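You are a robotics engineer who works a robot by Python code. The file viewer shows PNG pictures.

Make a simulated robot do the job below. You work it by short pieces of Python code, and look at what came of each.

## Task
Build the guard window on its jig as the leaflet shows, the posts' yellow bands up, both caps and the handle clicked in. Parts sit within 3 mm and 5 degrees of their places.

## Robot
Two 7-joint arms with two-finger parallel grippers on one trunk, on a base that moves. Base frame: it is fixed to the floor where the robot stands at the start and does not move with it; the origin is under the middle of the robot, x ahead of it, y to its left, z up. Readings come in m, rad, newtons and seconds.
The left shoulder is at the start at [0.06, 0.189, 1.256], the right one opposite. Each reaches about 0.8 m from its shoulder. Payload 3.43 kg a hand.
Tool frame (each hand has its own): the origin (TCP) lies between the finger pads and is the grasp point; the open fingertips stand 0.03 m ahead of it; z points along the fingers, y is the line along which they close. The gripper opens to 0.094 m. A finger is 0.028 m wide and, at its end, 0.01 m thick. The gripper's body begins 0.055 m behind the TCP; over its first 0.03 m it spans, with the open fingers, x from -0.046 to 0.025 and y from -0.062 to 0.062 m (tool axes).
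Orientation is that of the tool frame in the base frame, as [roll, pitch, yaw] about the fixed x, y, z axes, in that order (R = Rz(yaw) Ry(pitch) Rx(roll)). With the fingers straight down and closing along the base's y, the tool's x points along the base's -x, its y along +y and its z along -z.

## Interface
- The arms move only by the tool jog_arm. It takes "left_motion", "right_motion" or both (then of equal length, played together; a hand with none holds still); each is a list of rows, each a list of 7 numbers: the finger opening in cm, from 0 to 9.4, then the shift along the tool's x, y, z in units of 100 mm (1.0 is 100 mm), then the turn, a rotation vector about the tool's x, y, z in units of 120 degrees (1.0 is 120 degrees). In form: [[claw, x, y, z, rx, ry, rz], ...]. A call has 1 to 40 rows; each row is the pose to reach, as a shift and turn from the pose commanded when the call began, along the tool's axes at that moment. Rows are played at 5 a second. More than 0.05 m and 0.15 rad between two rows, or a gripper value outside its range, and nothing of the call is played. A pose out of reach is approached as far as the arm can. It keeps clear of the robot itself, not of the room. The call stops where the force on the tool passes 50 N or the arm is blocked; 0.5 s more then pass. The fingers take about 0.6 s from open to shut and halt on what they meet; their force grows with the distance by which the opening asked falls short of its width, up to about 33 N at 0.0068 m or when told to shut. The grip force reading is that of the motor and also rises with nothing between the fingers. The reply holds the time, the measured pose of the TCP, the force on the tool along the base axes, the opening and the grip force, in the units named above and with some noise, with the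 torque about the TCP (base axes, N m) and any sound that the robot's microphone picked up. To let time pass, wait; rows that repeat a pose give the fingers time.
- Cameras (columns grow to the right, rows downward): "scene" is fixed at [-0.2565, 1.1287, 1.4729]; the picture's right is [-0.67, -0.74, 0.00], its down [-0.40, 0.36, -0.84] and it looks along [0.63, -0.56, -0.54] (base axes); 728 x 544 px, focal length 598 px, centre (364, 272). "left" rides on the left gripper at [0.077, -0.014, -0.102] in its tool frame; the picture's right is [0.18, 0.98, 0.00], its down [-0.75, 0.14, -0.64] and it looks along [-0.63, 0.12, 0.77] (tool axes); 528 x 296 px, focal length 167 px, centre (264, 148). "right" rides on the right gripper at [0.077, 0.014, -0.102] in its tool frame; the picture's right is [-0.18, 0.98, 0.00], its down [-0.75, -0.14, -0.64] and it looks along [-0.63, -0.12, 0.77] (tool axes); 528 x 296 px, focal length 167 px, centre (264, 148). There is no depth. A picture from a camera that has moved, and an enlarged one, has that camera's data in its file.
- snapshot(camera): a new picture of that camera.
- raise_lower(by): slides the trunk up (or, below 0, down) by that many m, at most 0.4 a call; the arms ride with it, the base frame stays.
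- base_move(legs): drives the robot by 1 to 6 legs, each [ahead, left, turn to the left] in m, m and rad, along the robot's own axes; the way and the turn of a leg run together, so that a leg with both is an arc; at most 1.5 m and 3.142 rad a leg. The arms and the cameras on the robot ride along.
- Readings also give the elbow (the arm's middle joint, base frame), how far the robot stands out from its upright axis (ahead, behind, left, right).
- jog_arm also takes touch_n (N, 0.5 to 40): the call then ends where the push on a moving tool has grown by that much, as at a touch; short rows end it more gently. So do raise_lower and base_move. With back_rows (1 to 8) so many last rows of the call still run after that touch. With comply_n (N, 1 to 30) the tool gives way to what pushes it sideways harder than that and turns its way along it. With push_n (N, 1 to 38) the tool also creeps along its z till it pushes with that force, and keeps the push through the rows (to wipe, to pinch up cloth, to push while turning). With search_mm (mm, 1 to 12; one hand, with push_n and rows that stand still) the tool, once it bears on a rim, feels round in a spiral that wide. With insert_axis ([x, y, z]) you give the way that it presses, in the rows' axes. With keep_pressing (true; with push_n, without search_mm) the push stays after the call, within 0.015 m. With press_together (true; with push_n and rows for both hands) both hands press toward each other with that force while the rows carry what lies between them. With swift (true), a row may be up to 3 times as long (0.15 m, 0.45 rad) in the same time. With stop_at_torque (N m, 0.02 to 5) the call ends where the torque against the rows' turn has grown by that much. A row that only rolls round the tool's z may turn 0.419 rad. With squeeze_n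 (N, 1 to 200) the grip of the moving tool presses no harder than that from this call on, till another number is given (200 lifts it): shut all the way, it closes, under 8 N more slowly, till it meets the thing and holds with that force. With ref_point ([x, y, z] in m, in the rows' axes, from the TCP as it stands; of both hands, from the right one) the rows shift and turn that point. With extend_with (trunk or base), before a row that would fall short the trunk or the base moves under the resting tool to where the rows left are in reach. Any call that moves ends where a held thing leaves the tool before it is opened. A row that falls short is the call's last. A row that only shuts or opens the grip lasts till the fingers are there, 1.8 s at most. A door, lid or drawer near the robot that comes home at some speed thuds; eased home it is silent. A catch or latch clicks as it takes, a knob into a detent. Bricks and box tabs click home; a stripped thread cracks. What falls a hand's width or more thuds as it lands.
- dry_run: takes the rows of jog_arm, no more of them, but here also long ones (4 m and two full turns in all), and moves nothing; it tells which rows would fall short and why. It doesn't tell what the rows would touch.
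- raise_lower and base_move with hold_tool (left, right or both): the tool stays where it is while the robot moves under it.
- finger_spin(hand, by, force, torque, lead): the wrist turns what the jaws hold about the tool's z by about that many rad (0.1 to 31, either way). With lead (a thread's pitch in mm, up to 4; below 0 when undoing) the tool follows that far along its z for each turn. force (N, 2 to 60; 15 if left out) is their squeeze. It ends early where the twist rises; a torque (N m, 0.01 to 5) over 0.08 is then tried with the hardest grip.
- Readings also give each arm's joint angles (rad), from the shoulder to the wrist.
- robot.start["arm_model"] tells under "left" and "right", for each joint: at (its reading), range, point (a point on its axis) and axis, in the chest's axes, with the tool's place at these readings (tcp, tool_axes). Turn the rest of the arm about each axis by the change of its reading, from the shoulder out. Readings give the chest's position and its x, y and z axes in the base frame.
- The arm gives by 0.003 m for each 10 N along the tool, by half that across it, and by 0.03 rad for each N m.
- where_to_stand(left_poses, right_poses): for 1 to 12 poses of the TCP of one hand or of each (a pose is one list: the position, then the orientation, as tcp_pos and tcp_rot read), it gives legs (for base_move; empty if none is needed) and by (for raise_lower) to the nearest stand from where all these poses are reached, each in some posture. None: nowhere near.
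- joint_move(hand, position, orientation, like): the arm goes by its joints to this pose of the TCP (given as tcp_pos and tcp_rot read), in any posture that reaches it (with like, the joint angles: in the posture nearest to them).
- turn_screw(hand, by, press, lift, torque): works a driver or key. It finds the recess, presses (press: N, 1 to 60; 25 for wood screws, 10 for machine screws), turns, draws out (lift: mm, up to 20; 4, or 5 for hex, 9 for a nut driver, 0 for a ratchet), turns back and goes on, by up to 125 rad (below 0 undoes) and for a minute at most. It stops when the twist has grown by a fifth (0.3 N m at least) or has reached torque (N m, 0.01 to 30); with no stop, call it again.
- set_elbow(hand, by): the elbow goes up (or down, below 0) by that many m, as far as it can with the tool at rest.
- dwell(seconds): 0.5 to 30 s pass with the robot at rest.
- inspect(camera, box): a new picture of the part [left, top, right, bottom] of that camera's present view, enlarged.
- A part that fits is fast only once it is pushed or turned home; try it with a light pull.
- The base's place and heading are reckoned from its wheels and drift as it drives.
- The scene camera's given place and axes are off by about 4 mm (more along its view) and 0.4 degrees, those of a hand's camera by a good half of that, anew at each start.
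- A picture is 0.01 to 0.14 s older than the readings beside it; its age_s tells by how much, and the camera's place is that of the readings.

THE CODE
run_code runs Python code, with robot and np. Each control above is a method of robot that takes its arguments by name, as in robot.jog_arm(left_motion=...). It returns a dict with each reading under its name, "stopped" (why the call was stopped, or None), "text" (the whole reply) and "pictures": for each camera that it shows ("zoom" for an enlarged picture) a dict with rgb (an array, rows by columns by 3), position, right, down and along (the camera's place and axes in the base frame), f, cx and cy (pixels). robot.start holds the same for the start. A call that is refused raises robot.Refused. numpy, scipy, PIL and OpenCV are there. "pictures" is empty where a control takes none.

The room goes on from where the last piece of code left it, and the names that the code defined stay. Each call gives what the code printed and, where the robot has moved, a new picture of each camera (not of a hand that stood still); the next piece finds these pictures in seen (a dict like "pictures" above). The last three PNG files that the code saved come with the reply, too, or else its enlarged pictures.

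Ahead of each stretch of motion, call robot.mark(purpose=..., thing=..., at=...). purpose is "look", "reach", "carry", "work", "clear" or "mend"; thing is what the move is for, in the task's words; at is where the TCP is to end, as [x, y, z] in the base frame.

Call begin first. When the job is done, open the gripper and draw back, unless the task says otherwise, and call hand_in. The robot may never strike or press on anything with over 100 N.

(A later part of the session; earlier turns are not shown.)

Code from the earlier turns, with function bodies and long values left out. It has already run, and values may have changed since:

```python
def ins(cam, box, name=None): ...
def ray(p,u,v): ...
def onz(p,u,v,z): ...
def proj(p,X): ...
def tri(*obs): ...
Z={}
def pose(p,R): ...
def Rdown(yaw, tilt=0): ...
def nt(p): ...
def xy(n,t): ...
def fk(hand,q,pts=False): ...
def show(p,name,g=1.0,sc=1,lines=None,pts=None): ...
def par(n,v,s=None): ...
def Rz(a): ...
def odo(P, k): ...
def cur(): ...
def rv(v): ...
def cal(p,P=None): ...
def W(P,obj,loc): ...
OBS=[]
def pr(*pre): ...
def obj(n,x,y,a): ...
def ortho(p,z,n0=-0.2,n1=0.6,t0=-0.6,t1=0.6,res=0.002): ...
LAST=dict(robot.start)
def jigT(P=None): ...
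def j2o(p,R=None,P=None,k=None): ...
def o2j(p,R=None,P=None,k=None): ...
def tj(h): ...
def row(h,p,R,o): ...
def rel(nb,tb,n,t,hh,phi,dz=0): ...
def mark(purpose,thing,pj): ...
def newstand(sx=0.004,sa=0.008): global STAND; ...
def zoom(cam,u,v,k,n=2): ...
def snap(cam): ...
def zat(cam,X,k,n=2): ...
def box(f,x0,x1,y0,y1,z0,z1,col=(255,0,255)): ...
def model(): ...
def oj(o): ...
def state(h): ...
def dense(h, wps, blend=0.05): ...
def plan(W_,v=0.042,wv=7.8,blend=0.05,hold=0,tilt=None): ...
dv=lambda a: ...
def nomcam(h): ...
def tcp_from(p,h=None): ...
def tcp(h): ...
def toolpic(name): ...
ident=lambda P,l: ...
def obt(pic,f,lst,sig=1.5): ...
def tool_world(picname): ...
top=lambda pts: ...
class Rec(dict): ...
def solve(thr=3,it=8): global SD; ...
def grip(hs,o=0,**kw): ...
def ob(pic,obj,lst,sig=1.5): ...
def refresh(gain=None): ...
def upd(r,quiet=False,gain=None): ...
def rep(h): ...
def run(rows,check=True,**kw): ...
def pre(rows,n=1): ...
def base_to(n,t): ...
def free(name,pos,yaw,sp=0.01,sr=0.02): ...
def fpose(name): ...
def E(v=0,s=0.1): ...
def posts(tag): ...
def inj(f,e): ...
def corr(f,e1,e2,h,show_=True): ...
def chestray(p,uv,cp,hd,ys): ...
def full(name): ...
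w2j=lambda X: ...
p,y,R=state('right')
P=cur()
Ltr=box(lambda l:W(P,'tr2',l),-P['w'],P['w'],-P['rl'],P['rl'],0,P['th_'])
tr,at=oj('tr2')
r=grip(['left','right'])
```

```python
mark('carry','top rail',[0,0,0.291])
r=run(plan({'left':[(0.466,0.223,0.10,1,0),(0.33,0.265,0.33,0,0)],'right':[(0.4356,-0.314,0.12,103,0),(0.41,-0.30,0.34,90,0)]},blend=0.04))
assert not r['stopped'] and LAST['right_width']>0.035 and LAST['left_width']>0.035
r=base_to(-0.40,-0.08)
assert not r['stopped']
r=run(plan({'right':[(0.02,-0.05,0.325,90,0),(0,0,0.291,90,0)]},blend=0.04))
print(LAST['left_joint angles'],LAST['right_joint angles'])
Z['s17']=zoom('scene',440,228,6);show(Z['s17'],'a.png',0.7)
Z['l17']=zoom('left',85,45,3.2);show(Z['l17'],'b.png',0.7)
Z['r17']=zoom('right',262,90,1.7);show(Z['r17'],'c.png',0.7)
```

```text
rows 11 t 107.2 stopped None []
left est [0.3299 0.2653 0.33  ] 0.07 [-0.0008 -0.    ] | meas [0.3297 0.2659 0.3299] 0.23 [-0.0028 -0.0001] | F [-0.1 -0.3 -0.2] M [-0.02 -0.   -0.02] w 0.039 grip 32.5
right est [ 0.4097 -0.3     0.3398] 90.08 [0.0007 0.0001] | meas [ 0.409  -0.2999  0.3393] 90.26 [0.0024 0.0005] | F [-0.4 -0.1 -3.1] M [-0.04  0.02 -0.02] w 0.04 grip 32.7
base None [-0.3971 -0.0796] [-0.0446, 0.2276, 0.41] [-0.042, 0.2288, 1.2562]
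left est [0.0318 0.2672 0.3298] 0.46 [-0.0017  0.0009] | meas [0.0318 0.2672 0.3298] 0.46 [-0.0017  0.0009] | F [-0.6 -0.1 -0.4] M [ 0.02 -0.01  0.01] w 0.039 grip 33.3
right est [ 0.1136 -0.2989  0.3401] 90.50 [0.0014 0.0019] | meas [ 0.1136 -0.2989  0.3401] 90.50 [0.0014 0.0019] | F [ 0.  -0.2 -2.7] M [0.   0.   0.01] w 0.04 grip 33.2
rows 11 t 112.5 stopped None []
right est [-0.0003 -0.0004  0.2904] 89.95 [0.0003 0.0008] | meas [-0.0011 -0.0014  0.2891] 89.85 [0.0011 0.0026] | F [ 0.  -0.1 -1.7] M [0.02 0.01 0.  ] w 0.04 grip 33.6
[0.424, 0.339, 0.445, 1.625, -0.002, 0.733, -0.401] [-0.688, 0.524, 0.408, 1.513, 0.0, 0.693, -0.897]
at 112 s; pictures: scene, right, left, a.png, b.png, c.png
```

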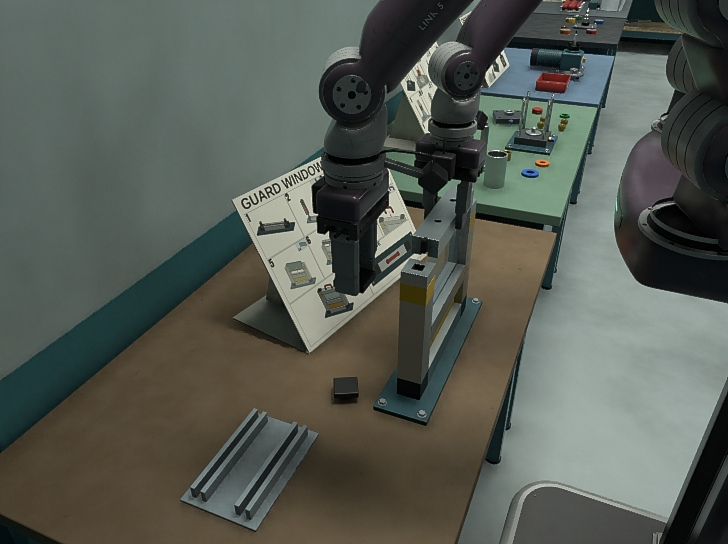

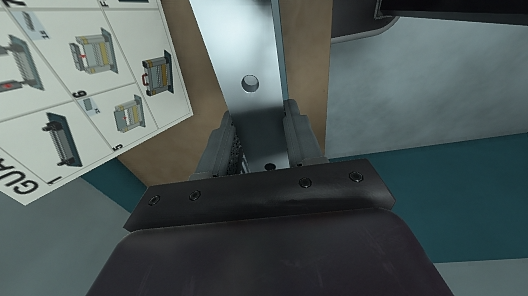

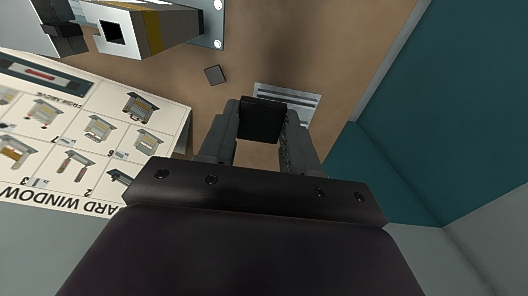

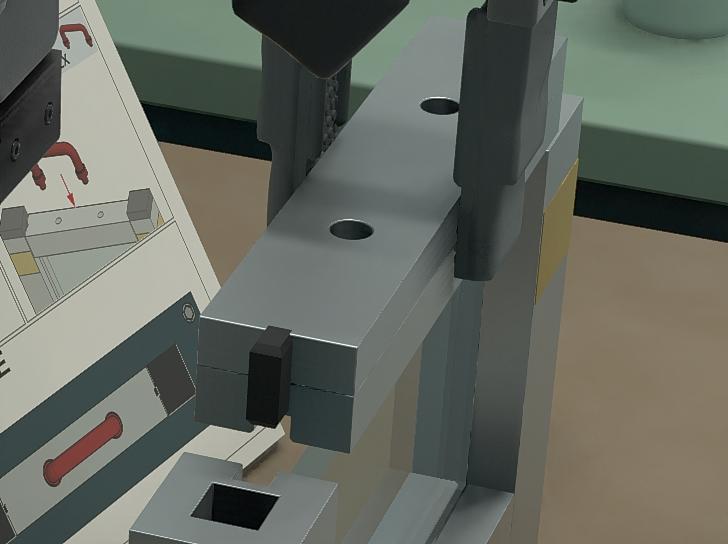

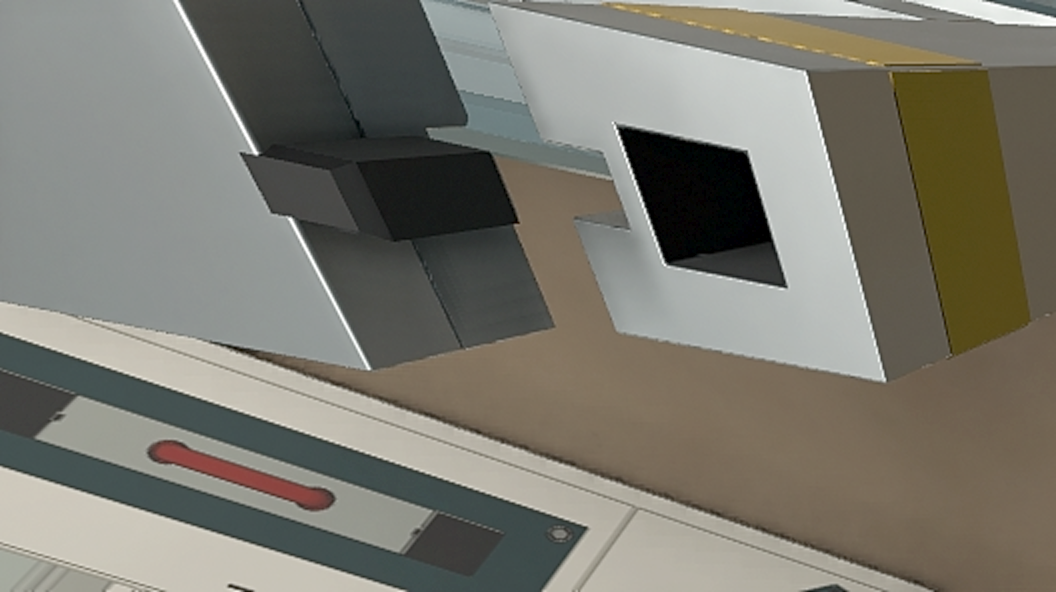

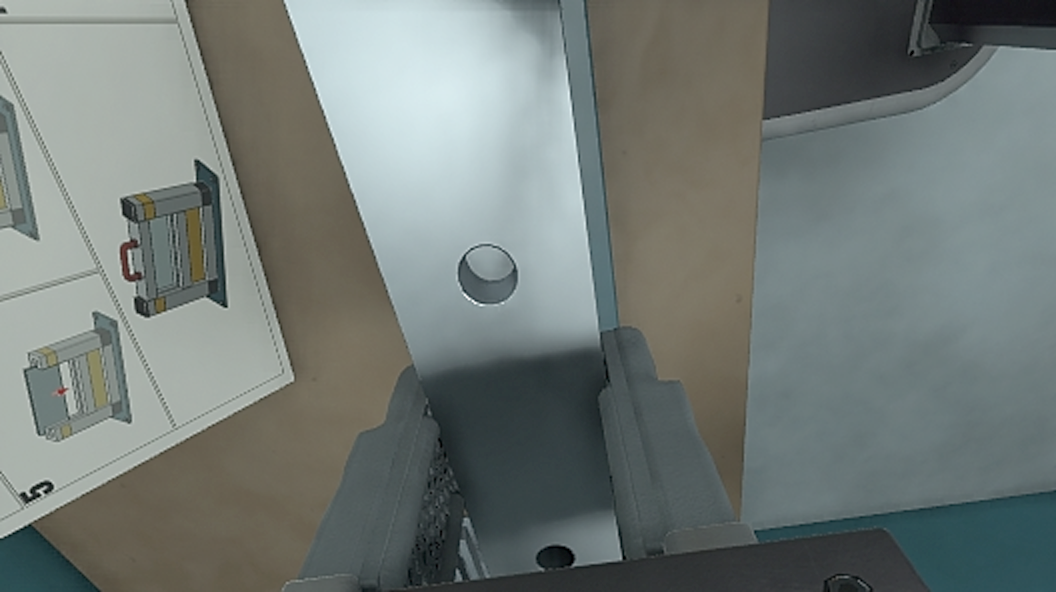

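```python
fL,fR=posts('4')
ob('s17',fL,[('pw,w,H',183,452),('pw,-w,H',338,484),('-pw,w,H',130,531),('b1,bw,H',213,483),('b1,-bw,H',279,497),('b2,-bw,H',259,531),('b2,bw,H',190,517)])
ob('s17',fR,[('pw,w,H',549,151),('-pw,w,H',584,97)])
ob('l17',fL,[('-pw,-w,H',806,70),('-pw,w,H',886,382),('pw,w,H',618,332),('pw,-w,H',489,2),('pw,g,H',574,218),('gd,g,H',630,229),('b1,-bw,H',614,123),('b2,-bw,H',748,151),('b2,bw,H',788,288),('b1,bw,H',666,265)])
f=free('ht1',[0,0,0.253],0);par('tz2',0.0265,0.01);par('tz1',0.009,0.01)
ob('s17',f,[('w,rl,th_',200,316),('-w,rl,th_',358,348),('-w,rl,0',350,453),('w,rl,0',194,420),('-w,-rl,th_',568,38),('tw,tl,tz2',249,351),('-tw,tl,tz2',281,357),('-tw,tl,tz1',277,425),('0,ho,th_',351,229),('0,-ho,th_',440,105)])
ob('l17',f,[('w,rl,0',555,327),('w,rl,th_',370,371),('-tw,tl,tz1',491,152),('tw,tl,tz1',519,222),('-tw,tl,tz2',358,162),('tw,tl,tz2',395,241),(f'w,{E(.05)},th_',0,301)])
ob('r17',f,[('0,-ho,th_',488,274),('0,ho,th_',556,559),(f'w,{E(-.08)},th_',285,0),(f'-w,{E(-.08)},th_',560,0)],2)
solve();pp,rr=fpose('ht1');pr('st6','th_')
dd,dy=corr(f,'0,tl,0.007','0,-tl,0.007','right')
p,y,R=state('right');q=p[:2]+dd;zs=p[2]-(pp[2]-0.2135);print(zs)
if np.abs(dd).max()<0.003 and abs(dy)<0.8:
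    mark('carry','top rail',[*q,zs])
    r=run(plan({'right':[(*q,p[2]-0.004,y+dy,0),(*q,zs-0.004,y+dy,0)]},v=0.007,blend=0.002),touch_n=8)
    show(zoom('scene',440,238,6),'a.png',0.7);show(zoom('left',85,45,3.2),'b.png',0.7)
```

```text
rms 0.5231817157000491 step 1.3025839490640424e-06
ht1 pos [-0.0018 -0.0002  0.2516] sd [0.0003 0.0007 0.0005] rot deg [ 0.18 -0.26 -0.2 ] sd [0.14 0.26 0.1 ]
th_=0.0292±0.0002; st6_x=-0.0017±0.0011; st6_y=0.0040±0.0012; st6_a=-0.0028±0.0026
grooves [0.0001 0.1078 0.2437] [ 0.0001 -0.1085  0.2438]
part [-0.0014  0.1066  0.2589] [-0.0022 -0.107   0.2583]
shift [ 0.0019 -0.0002] yaw 0.1924958988142127
right est [-0.0014  0.0002  0.2905] 89.90 [0.0003 0.0008] | meas [-0.0022 -0.0007  0.2892] 89.79 [0.0011 0.0026] | F [ 0.  -0.1 -1.7] M [0.02 0.01 0.  ] w 0.04 grip 33.6
0.252444686637593
rows 9 t 115.3 stopped stopped in row 9 (right hand): the force on the tool changed by as much as was asked; the commanded pose now lies on the row's line, as far along as the tool got ["stopped in row 9 (right hand): the force on the tool changed by as much as was asked; the commanded pose now lies on the row's line, as far along as the tool got"]
right est [0.0011 0.0013 0.2527] 89.91 [0.0009 0.0002] | meas [0.0011 0.0013 0.2527] 89.91 [0.0009 0.0002] | F [-1.4  0.4 -0.2] M [-0.05  0.03  0.03] w 0.04 grip 33.2
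at 115 s; pictures: scene, right, a.png, b.png
```

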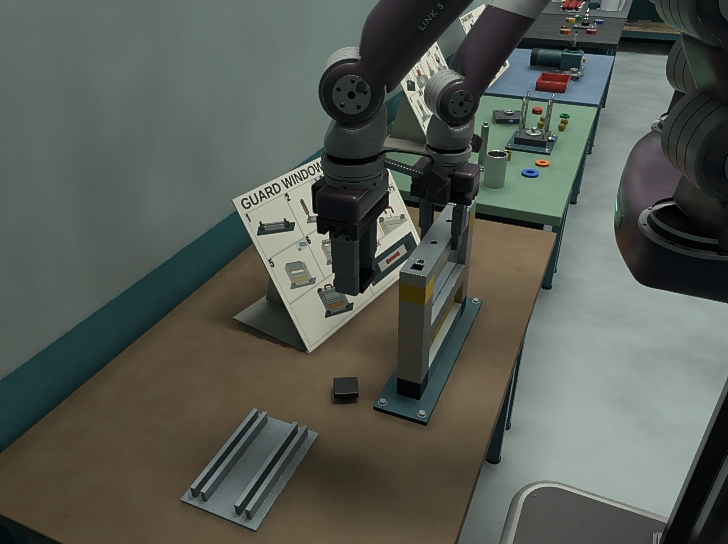

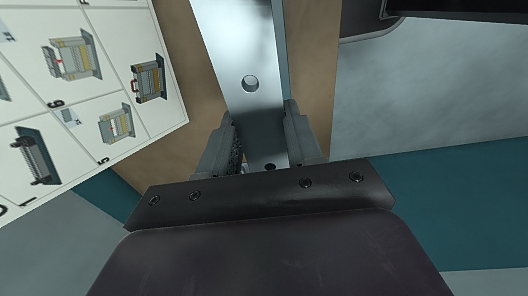

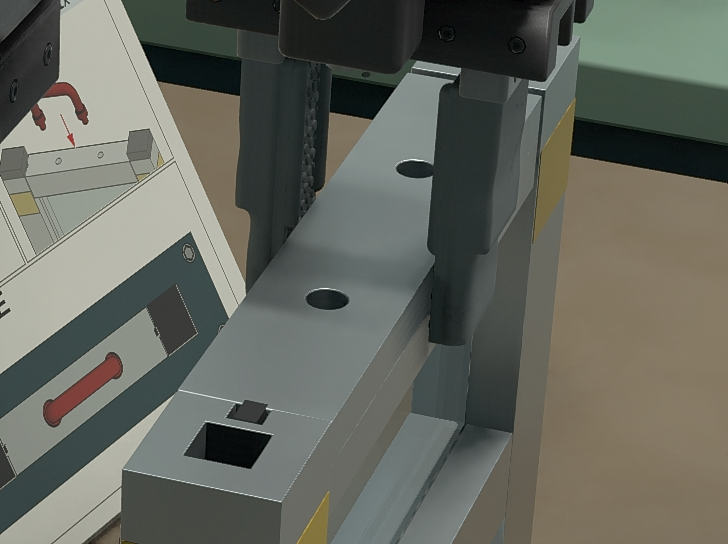

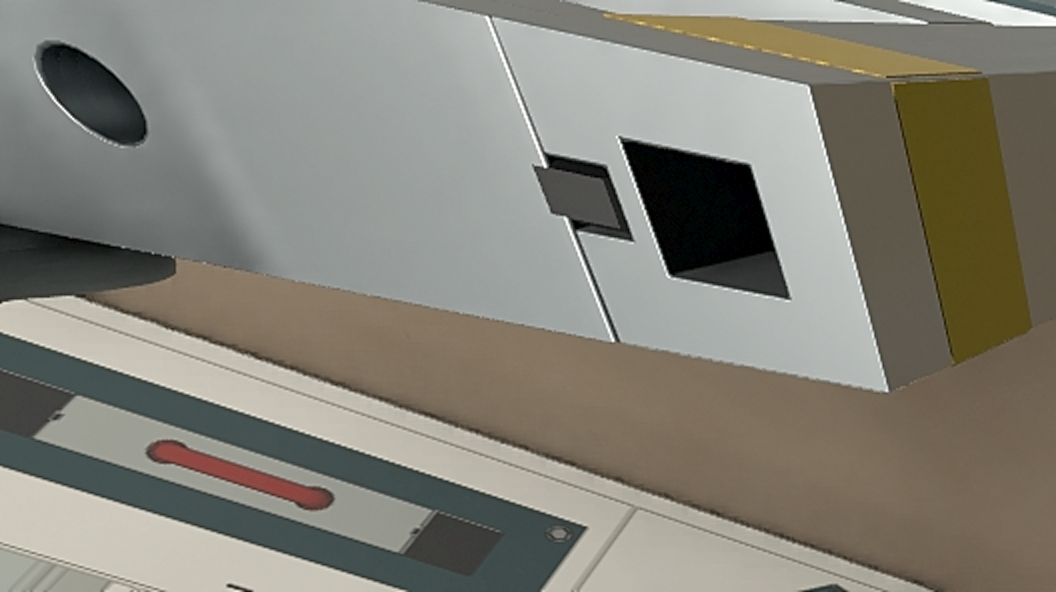

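```python
mark('clear','top rail',[0,-0.03,0.31])
r=grip(['right'],6)
ha,ah=oj('ha')
mark('carry','first cap',[0,0.12,0.296])
r=run(plan({'right':[(0.001,-0.01,0.305,90,6),(ha[0],-0.26,0.30,90,5),(ha[0],ha[1],0.17,90+ah,4.5)],'left':[(0,0.125,0.32,0,0),(0,0.12,0.296,0,0)]},blend={'right':[0.025,0.05],'left':0.02}))
Z['s18']=zoom('scene',420,255,8);show(Z['s18'],'a.png',0.5)
Z['l18']=zoom('left',250,110,3.2);show(Z['l18'],'b.png',0.6)
Z['r18']=zoom('right',262,95,2.3);show(cal(Z['r18']),'c.png',0.7,lines=model())
```

```text
rows 1 t 116.5 stopped None ['left_mean force: [-0.17, -0.02, -0.25]', 'right_mean force: [-0.11, 0.02, 0.01]']
right est [0.0006 0.0014 0.2526] 89.92 [ 0.0006 -0.    ] | meas [-0.0006  0.0017  0.2524] 89.93 [-0.0002 -0.0005] | F [0.3 0.1 0. ] M [ 0.01  0.02 -0.02] w 0.0598 grip 0.1
rows 13 t 120.3 stopped None []
right est [ 0.0503 -0.3098  0.1697] 89.96 [ 0.     -0.0003] | meas [ 0.0512 -0.31    0.169 ] 89.98 [ 0.    -0.001] | F [ 1.5 -0.3 -0.5] M [ 0.01 -0.    0.03] w 0.0448 grip 0.1
left est [-0.0001  0.1201  0.2959] -0.05 [ 0.0004 -0.0009] | meas [-0.0002  0.1202  0.2957] -0.16 [ 0.0012 -0.0029] | F [0.4 0.1 0.3] M [ 0.04 -0.03 -0.05] w 0.039 grip 32.9
at 120 s; pictures: scene, right, left, a.png, b.png, c.png
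```

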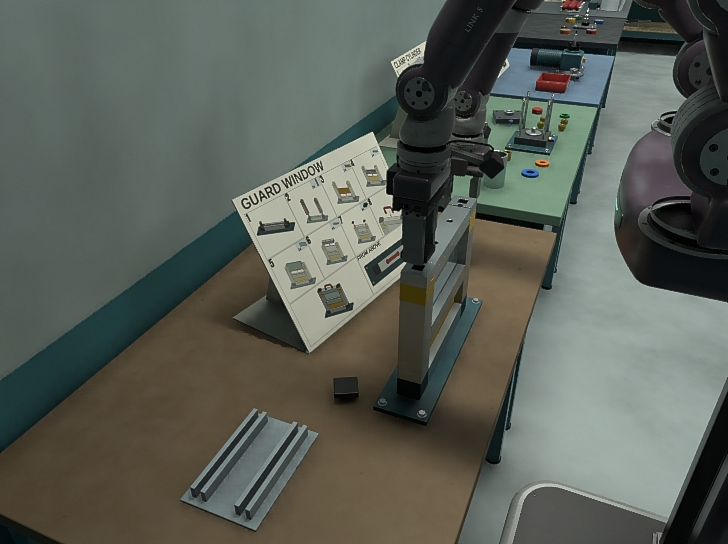

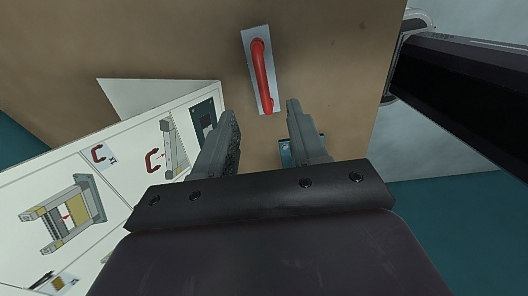

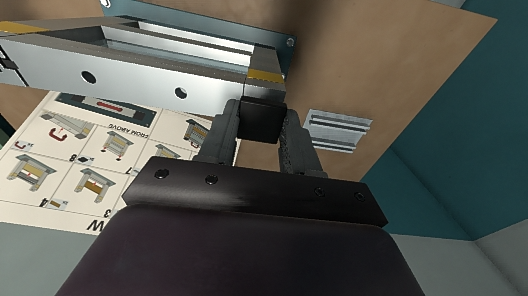

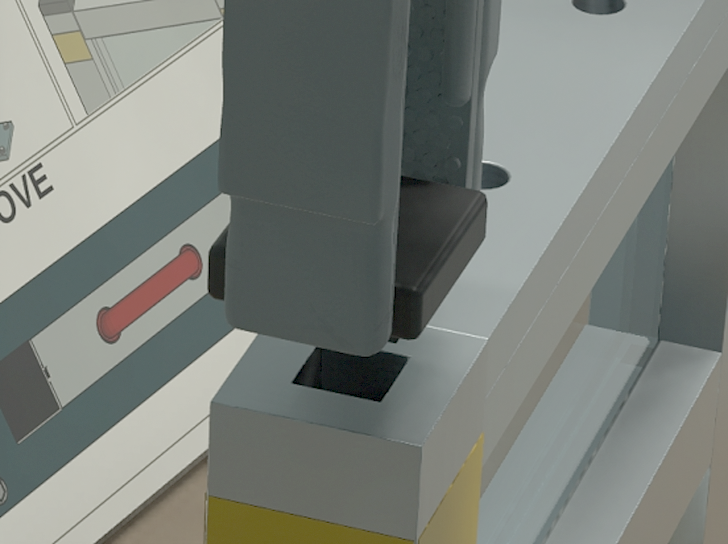

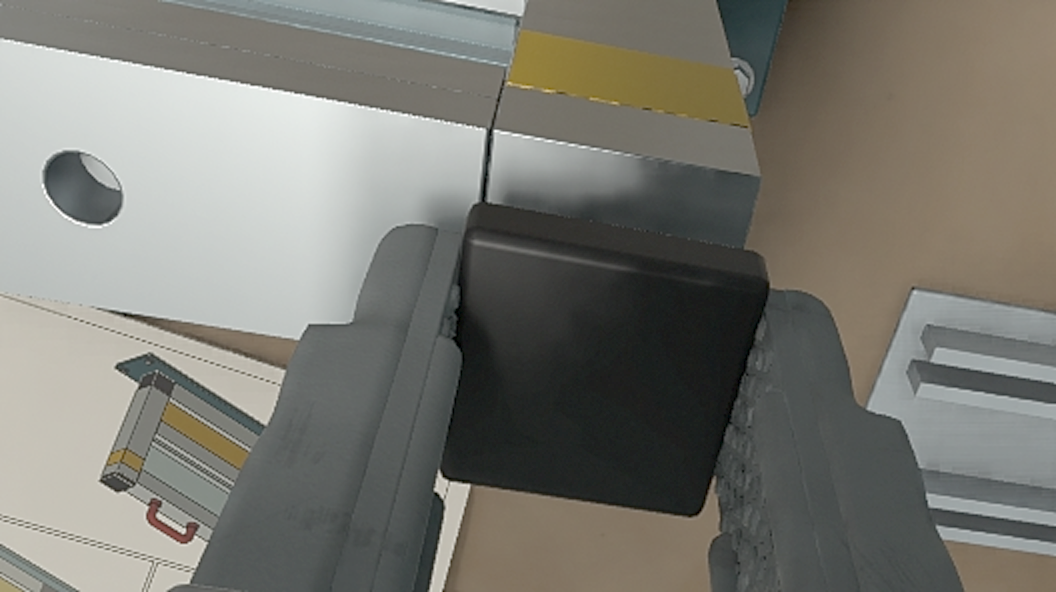

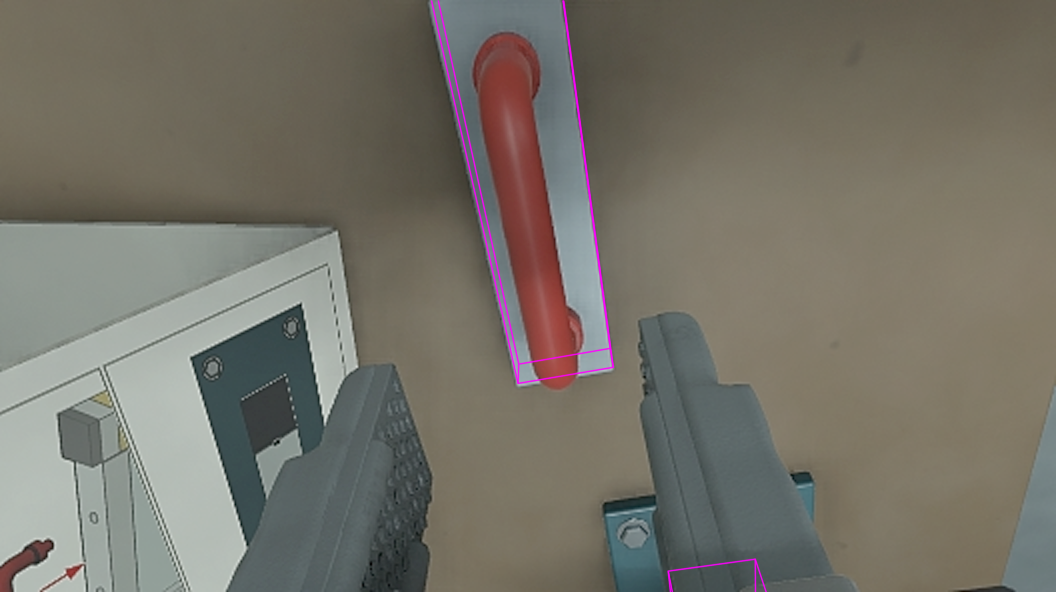

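```python
fL,fR=posts('5')
ob('s18',fL,[('-pw,w,H',210,403),('-pw,-w,H',421,445),('pw,-w,H',488,338),('b2,bw,H',291,383),('b2,-bw,H',382,402),('b1,-bw,H',410,356)])
ob('l18',fL,[('pw,-w,H',493,130),('-pw,-w,H',760,176)])
f=free('hc1',[0,0.12,0.2535],0,sr=0.01)
ob('l18',f,[('-cw,-cw,ch',465,229),('-cw,cw,ch',771,280),('cw,cw,ch',698,519),('cw,-cw,ch',439,479)],2)
ob('s18',f,[('-cw,-cw,ch',488,190),('-cw,cw,ch',422,293),('cw,cw,ch',208,254)],2.5)
fT=free('TR',[0,0,0.2145],0,sp=0.002,sr=0.005)
ob('l18',fT,[('0,ho,th_',83,188),('-w,rl,th_',487,128)])
ob('r18','ha',[('kw,kl,kh',516,386),('-kw,kl,kh',612,370),(f'kw,{E(-.06)},kh',429,0),(f'-kw,{E(-.06)},kh',563,0)]);ob('r18','jig',[('bn,-bt,hz',634,535)])
solve();pp,rr=fpose('hc1');_,rp=fpose('PL5');print(inj(fL,'0,0,H'));pr('st6');rep('left');rep('right')
```

```text
rms 0.5249482526667061 step 8.194526814394827e-06
hc1 pos [0.0018 0.1189 0.2531] sd [0.0003 0.0005 0.0005] rot deg [-0.2   0.14 -0.06] sd [0.44 0.42 0.29]
PL5 pos [-0.0001  0.1199  0.0445] sd [0.0004 0.0004 0.0003] rot deg [-0.03  0.04  0.56] sd [0.17 0.13 0.29]
[0.     0.1201 0.2438]
st6_x=-0.0015±0.0009; st6_y=0.0039±0.0009; st6_a=-0.0036±0.0019
left est [0.0002 0.1195 0.2959] -0.10 [ 0.0004 -0.0009] | meas [0.     0.1197 0.2957] -0.21 [ 0.0012 -0.0029] | F [0.4 0.1 0.3] M [ 0.04 -0.03 -0.05] w 0.039 grip 32.9
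right est [ 0.0501 -0.3104  0.1697] 89.90 [ 0.     -0.0003] | meas [ 0.051  -0.3106  0.169 ] 89.92 [ 0.    -0.001] | F [ 1.5 -0.3 -0.5] M [ 0.01 -0.    0.03] w 0.0448 grip 0.1
at 120 s; pictures: none, as the robot has not moved
```

```python
p,y,R=state('left');q=p[:2]+[-0.0017,0.0011]
mark('carry','first cap',[*q,0.276])
r=run(plan({'left':[(*q,p[2]-0.004,y+0.4,0),(*q,0.273,y+0.4,0)]},v=0.004,blend=0.002),touch_n=6)
show(zoom('scene',420,262,8),'a.png',0.5);show(zoom('left',250,110,3.2),'b.png',0.6)
```

```text
rows 9 t 122.6 stopped stopped in row 9 (left hand): the force on the tool changed by as much as was asked; the commanded pose now lies on the row's line, as far along as the tool got ['heard: snap', "stopped in row 9 (left hand): the force on the tool changed by as much as was asked; the commanded pose now lies on the row's line, as far along as the tool got"]
left est [-0.0021  0.1197  0.2761] 0.28 [ 0.0011 -0.0029] | meas [-0.0021  0.1197  0.2761] 0.28 [ 0.0011 -0.0029] | F [-0.4  0.7 -0.7] M [ 0.05 -0.02  0.01] w 0.039 grip 33.1
at 123 s; pictures: scene, left, a.png, b.png
```

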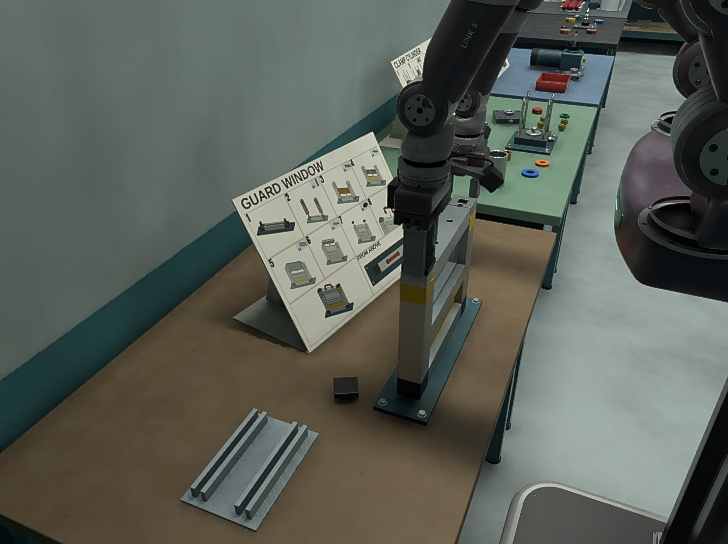

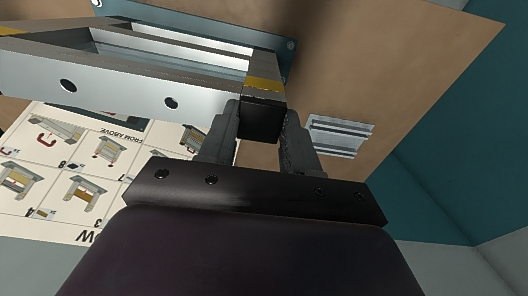

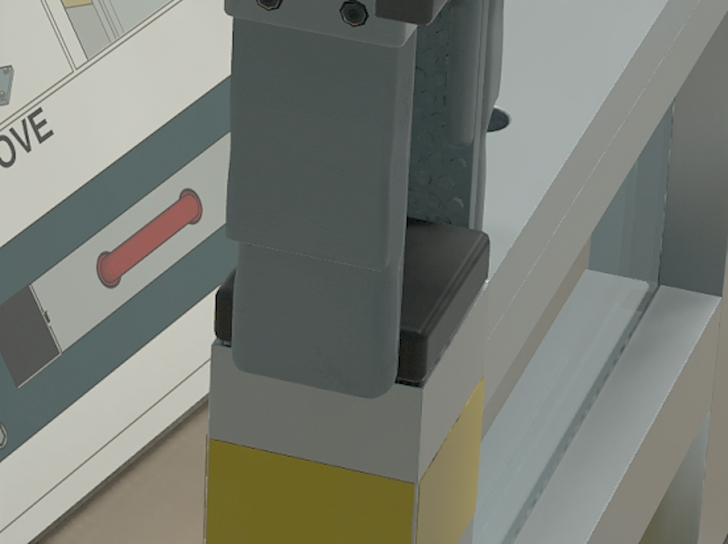

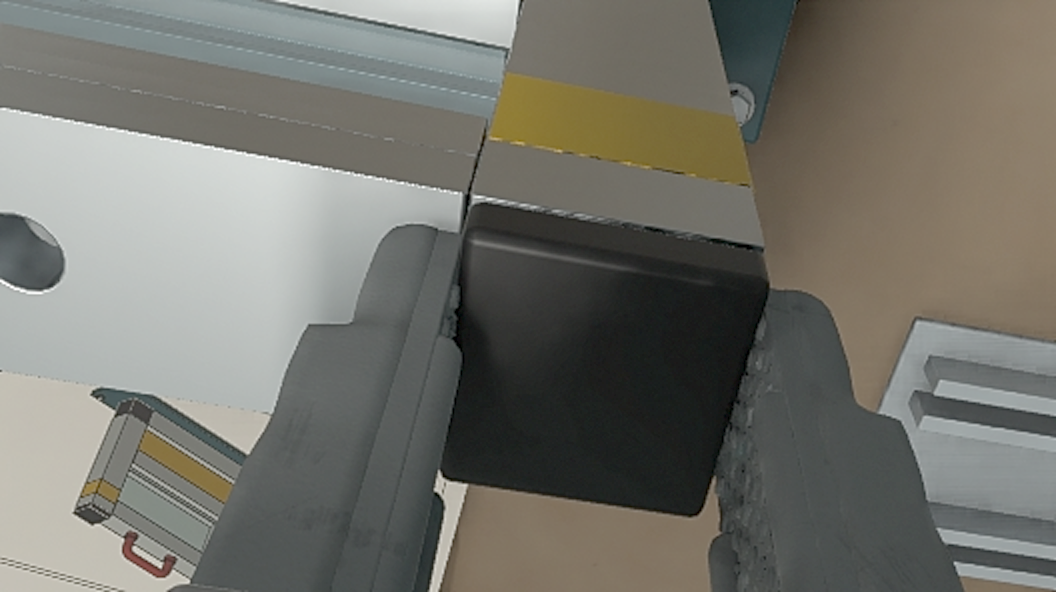

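```python
def zrows(h,zs,o=0): return {h+'_motion':[[o,0,0,-z*10,0,0,0] for z in zs]}
mark('work','first cap',[*q,0.276])
r=run(zrows('left',[-0.002,-0.0045,-0.0045,-0.001,0.002,0.002,0.002,0.002]),check=False)
show(zoom('scene',420,262,8),'a.png',0.5);show(zoom('scene',412,375,10),'b.png',0.5)
```

```text
rows 8 t 124.2 stopped None ['left_mean force: [0.59, 0.56, -3.98]', 'right_mean force: [-0.19, -0.19, 0.28]']
left est [-0.002   0.1196  0.2784] 0.30 [ 0.0015 -0.0027] | meas [-0.0019  0.1193  0.2792] 0.33 [ 0.0025 -0.0022] | F [ 0.1  0.2 -4.6] M [ 0.08 -0.04  0.02] w 0.039 grip 32.3
at 124 s; pictures: scene, a.png, b.png
```

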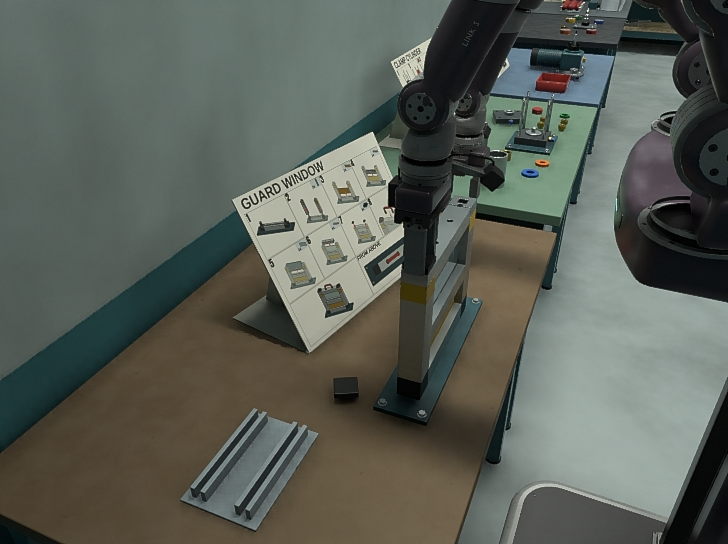

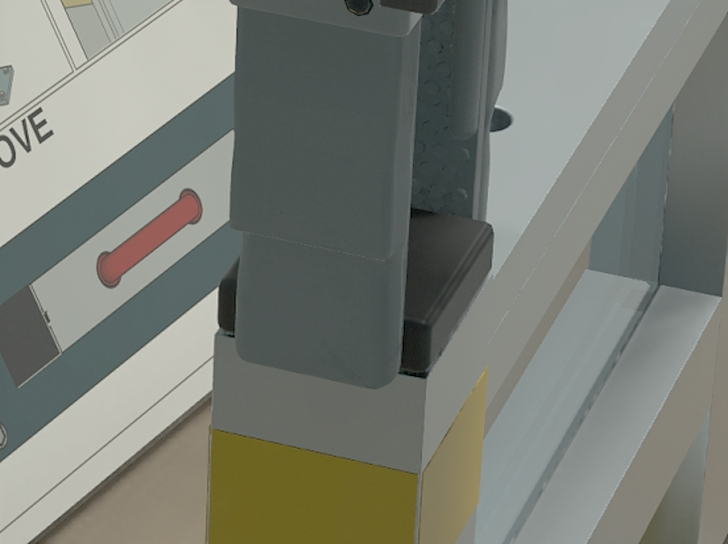

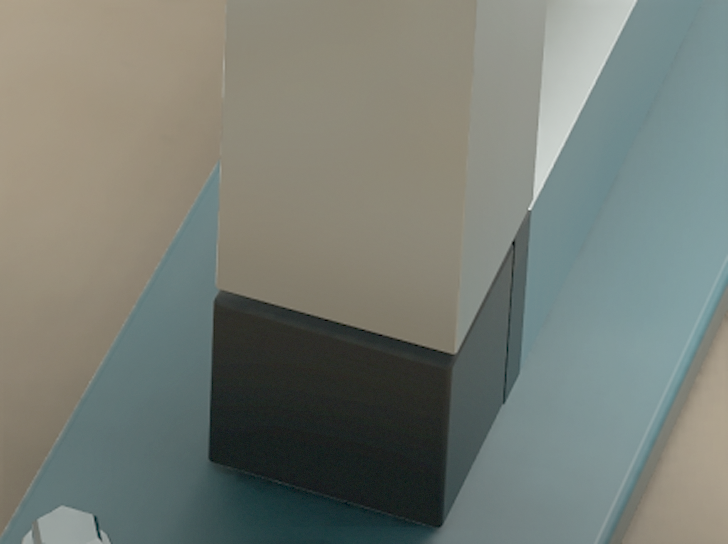

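```python
r=run({'left_motion':[[0,0,0,0.025,0,0,0],[0,0,0,0.045,0,0,0],[0,0,0,0.045,0,0,0],[5.8,0,0,0.045,0,0,0]]},check=False)
c2,a2=oj('c2');print(c2,a2)
mark('reach','second cap',[*c2[:2],0.0425])
r=run(plan({'left':[(0,0.12,0.31,-5,5.8),(c2[0]+0.005,c2[1]+0.003,0.295,a2+12,6),(c2[0],c2[1],0.2,a2,6),(c2[0],c2[1],0.0425,a2,5.6)]},blend=[0.02,0.03,0.03]))
print(LAST['left_joint angles'])
Z['s19']=zoom('scene',346,378,10);show(Z['s19'],'a.png',0.5)
Z['l19']=zoom('left',262,115,3.5);show(Z['l19'],'b.png',0.6)
show(zoom('scene',440,238,6),'c.png',0.6)
```

```text
rows 4 t 125.3 stopped None ['left_mean force: [-0.66, 0.68, 2.76]', 'right_mean force: [0.04, -0.06, 0.05]']
left est [-0.0018  0.1194  0.2742] 0.31 [ 0.0014 -0.0025] | meas [-0.0015  0.119   0.2748] 0.33 [ 0.0012 -0.0023] | F [-1.1  0.5  2.4] M [-0.05  0.03 -0.02] w 0.0579 grip 0.1
[0.0987 0.1643 0.    ] -62.77575521108498
rows 15 t 128.7 stopped None []
left est [0.0983 0.1642 0.0428] -62.75 [-0.001  0.001] | meas [0.0976 0.164  0.0434] -62.70 [-0.0033  0.0033] | F [ 0.2 -0.3 -0.4] M [-0.02 -0.    0.04] w 0.058 grip 0.0
[0.143, 1.166, 0.511, 1.084, -0.012, 0.382, -1.21]
at 129 s; pictures: scene, left, a.png, b.png, c.png
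```

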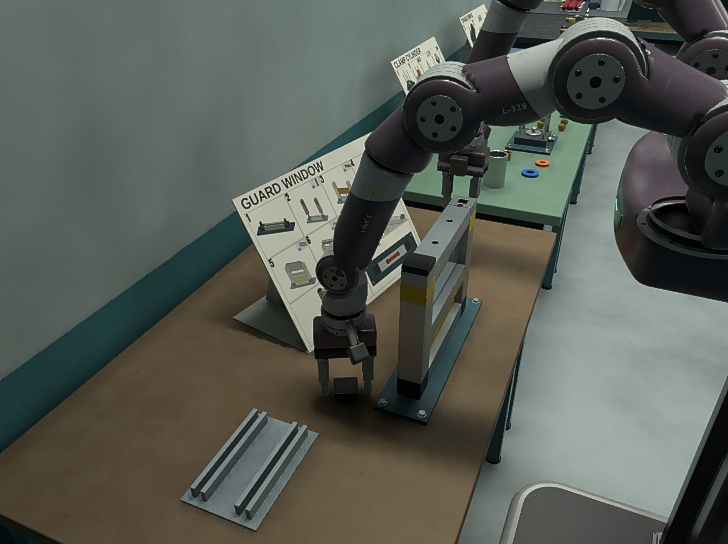

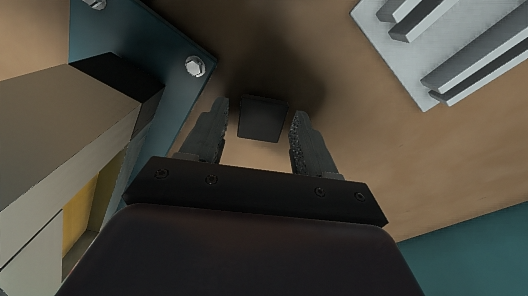

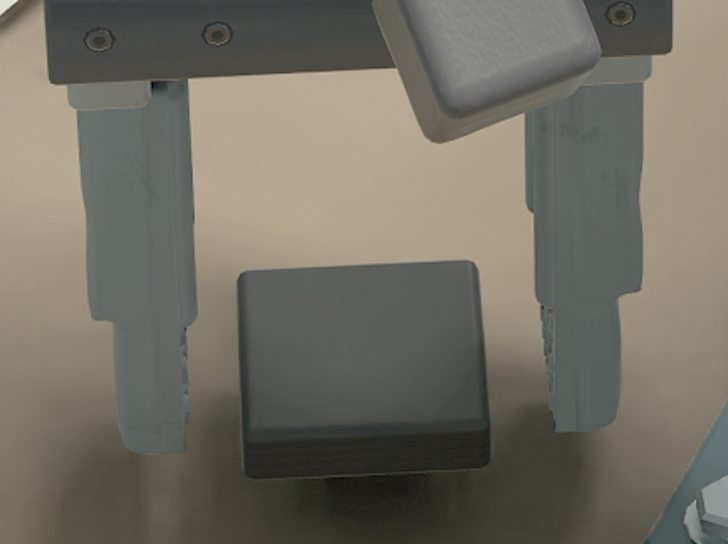

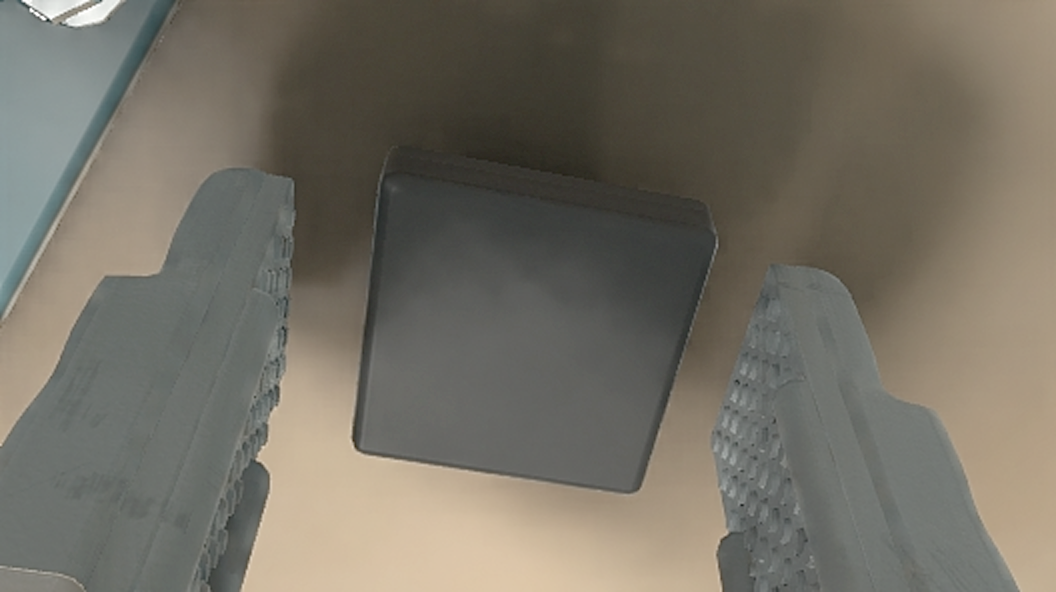

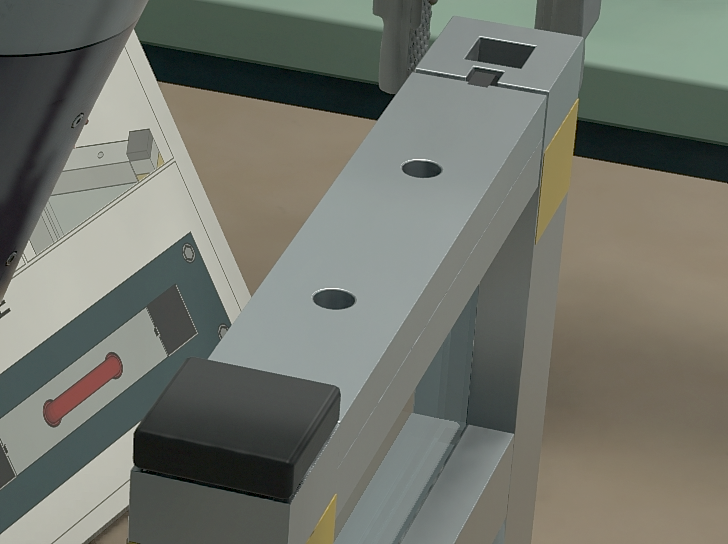

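```python
Z['s19b']=zoom('scene',440,238,6)
r=grip(['left'])
assert 0.035<LAST['left_width']<0.042
mark('carry','second cap',[0,-0.12,0.296])
r=run(plan({'left':[(c2[0]+0.002,c2[1],0.22,a2,0),(c2[0],0.12,0.33,a2+12,0),(0,-0.12,0.335,0,0),(0,-0.1205,0.296,0,0)]},blend=[0.03,0.05,0.03]))
Z['s20']=zoom('scene',462,198,9);show(Z['s20'],'a.png',0.5)
Z['l20']=zoom('left',272,110,3.2);show(Z['l20'],'b.png',0.6)
```

```text
rows 1 t 129.7 stopped None ['left_mean force: [0.05, 0.11, 0.01]', 'right_mean force: [-0.09, 0.15, 0.2]']
left est [0.0979 0.1639 0.043 ] -62.73 [-0.0023  0.0018] | meas [0.0969 0.163  0.0434] -62.66 [-0.0054  0.0037] | F [0.1 0.2 0.9] M [-0.03 -0.02  0.01] w 0.0387 grip 32.6
rows 17 t 133.6 stopped None []
left est [-0.0006 -0.1203  0.2964] 0.00 [0.0013 0.0007] | meas [-0.002  -0.1198  0.2972] 0.01 [0.0042 0.0022] | F [0.9 0.5 0.1] M [ 0.01 -0.    0.  ] w 0.0387 grip 32.4
at 134 s; pictures: scene, left, a.png, b.png
```

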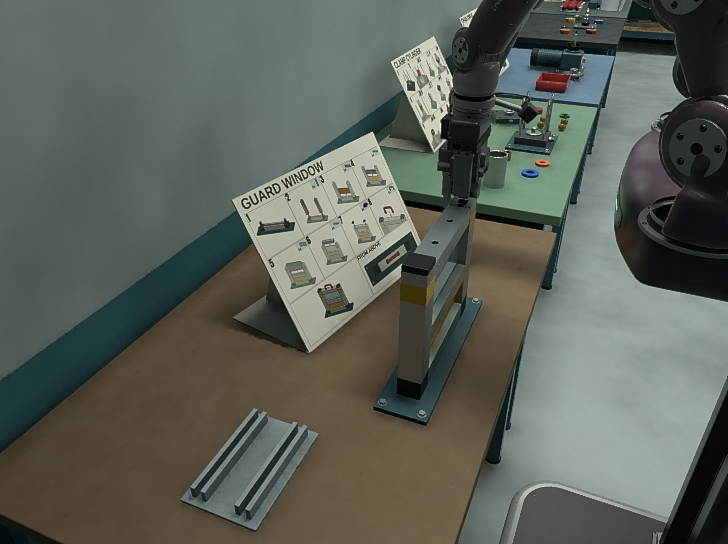

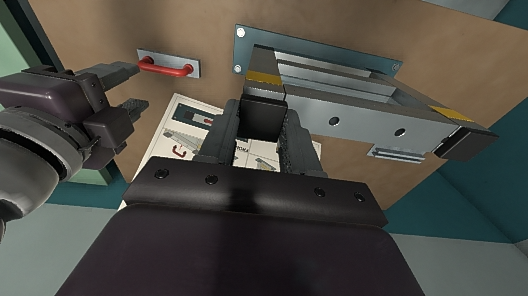

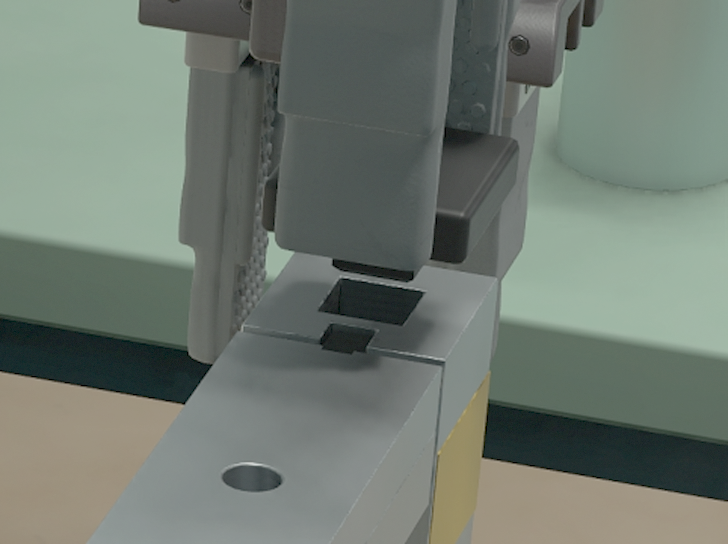

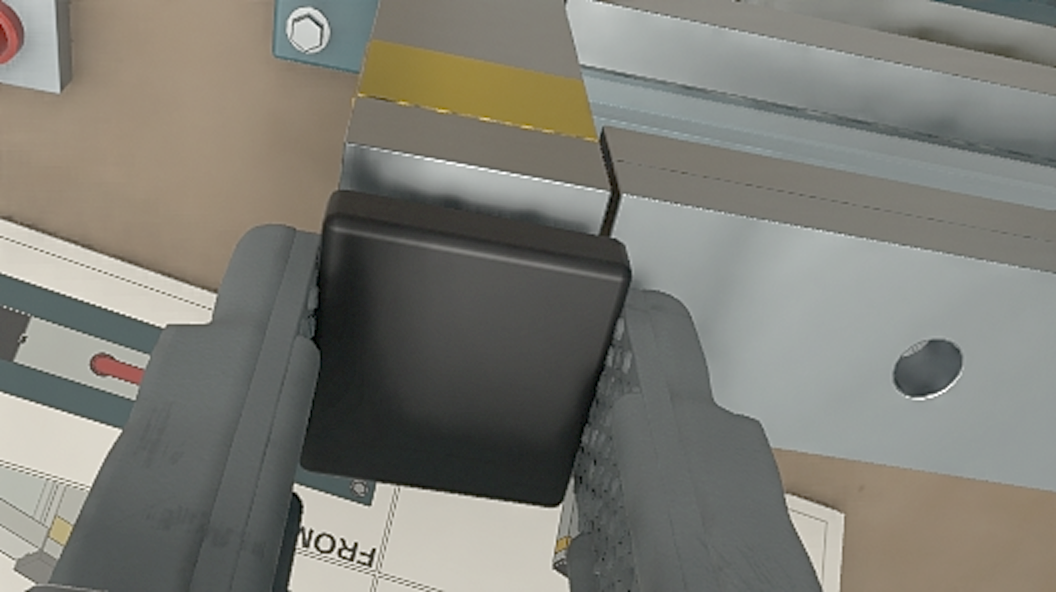

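```python
fL,fR=posts('6')
ob('s20',fR,[('pw,-w,H',242,325),('pw,w,H',445,359),('-pw,w,H',498,278),('b2,-bw,H',339,278),('b2,bw,H',427,291),('b1,bw,H',403,326),('b1,-bw,H',316,311)])
ob('l20',fR,[('-pw,w,H',345,143),('pw,w,H',611,191)])
f=free('hc2',[0,-0.12,0.2535],0,sr=0.01)
ob('l20',f,[('-cw,-cw,ch',324,215),('-cw,cw,ch',633,266),('cw,cw,ch',560,509),('cw,-cw,ch',299,468)],2)
ob('s20',f,[('-cw,-cw,ch',520,139),('-cw,cw,ch',470,214),('cw,cw,ch',264,184)],2.5)
ob('l20',fT,[('0,-ho,th_',928,369),('-w,-rl,th_',621,193)]);ob('s20',fT,[('0,-ho,th_',252,477)]);ob('s19b',fT,[('0,ho,th_',334,299),('0,-ho,th_',422,169)])
ob('l20','jig',[('bn,-bt,hz',306,34)])
solve();pp,rr=fpose('hc2');_,rp=fpose('PR6');c=inj(fR,'0,0,H');print(c);fpose('TR');rep('left')
Z['l20h']=zoom('left',150,75,4.5);show(Z['l20h'],'c.png',0.7)
dd=(c-pp)[:2];dy=np.degrees(rp[2]-rr[2]);print(dd,dy)
if np.abs(dd).max()<0.003 and abs(dy)<1.5:
    p,y,R=state('left');q=p[:2]+dd
    mark('carry','second cap',[*q,0.276])
    r=run(plan({'left':[(*q,p[2]-0.004,y+0.7*dy,0),(*q,0.273,y+0.7*dy,0)]},v=0.004,blend=0.002),touch_n=6)
    show(zoom('scene',462,198,9),'a.png',0.5);show(zoom('left',272,110,3.2),'b.png',0.6)
```

```text
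rms 0.527605589585085 step 5.45316457083835e-06
hc2 pos [-0.0018 -0.1199  0.253 ] sd [0.0003 0.0004 0.0004] rot deg [ 0.13 -0.12  0.16] sd [0.44 0.42 0.28]
PR6 pos [-0.0001 -0.1199  0.0447] sd [0.0004 0.0004 0.0002] rot deg [-0.08  0.04 -0.  ] sd [0.15 0.12 0.29]
[ 0.0001 -0.1197  0.2441]
TR pos [0.0002 0.0006 0.2146] sd [0.0003 0.0004 0.0004] rot deg [ 0.04 -0.03  0.04] sd [0.22 0.28 0.12]
left est [-0.0006 -0.1203  0.2964] -0.02 [0.0013 0.0007] | meas [-0.0021 -0.1198  0.2972] -0.01 [0.0042 0.0022] | F [0.9 0.5 0.1] M [ 0.01 -0.    0.  ] w 0.0387 grip 32.4
[0.0019 0.0002] -0.1598333805381592
rows 9 t 135.3 stopped stopped in row 6 (left hand): the force on the tool changed by as much as was asked; the commanded pose now lies on the row's line, as far along as the tool got ["stopped in row 6 (left hand): the force on the tool changed by as much as was asked; the commanded pose now lies on the row's line, as far along as the tool got"]
left est [ 0.0026 -0.1214  0.286 ] -0.03 [0.0023 0.0037] | meas [ 0.0026 -0.1214  0.286 ] -0.03 [0.0023 0.0037] | F [-1.1 -0.3 -0.7] M [ 0.03  0.03 -0.01] w 0.0387 grip 32.4
at 135 s; pictures: scene, left, c.png, a.png, b.png
```

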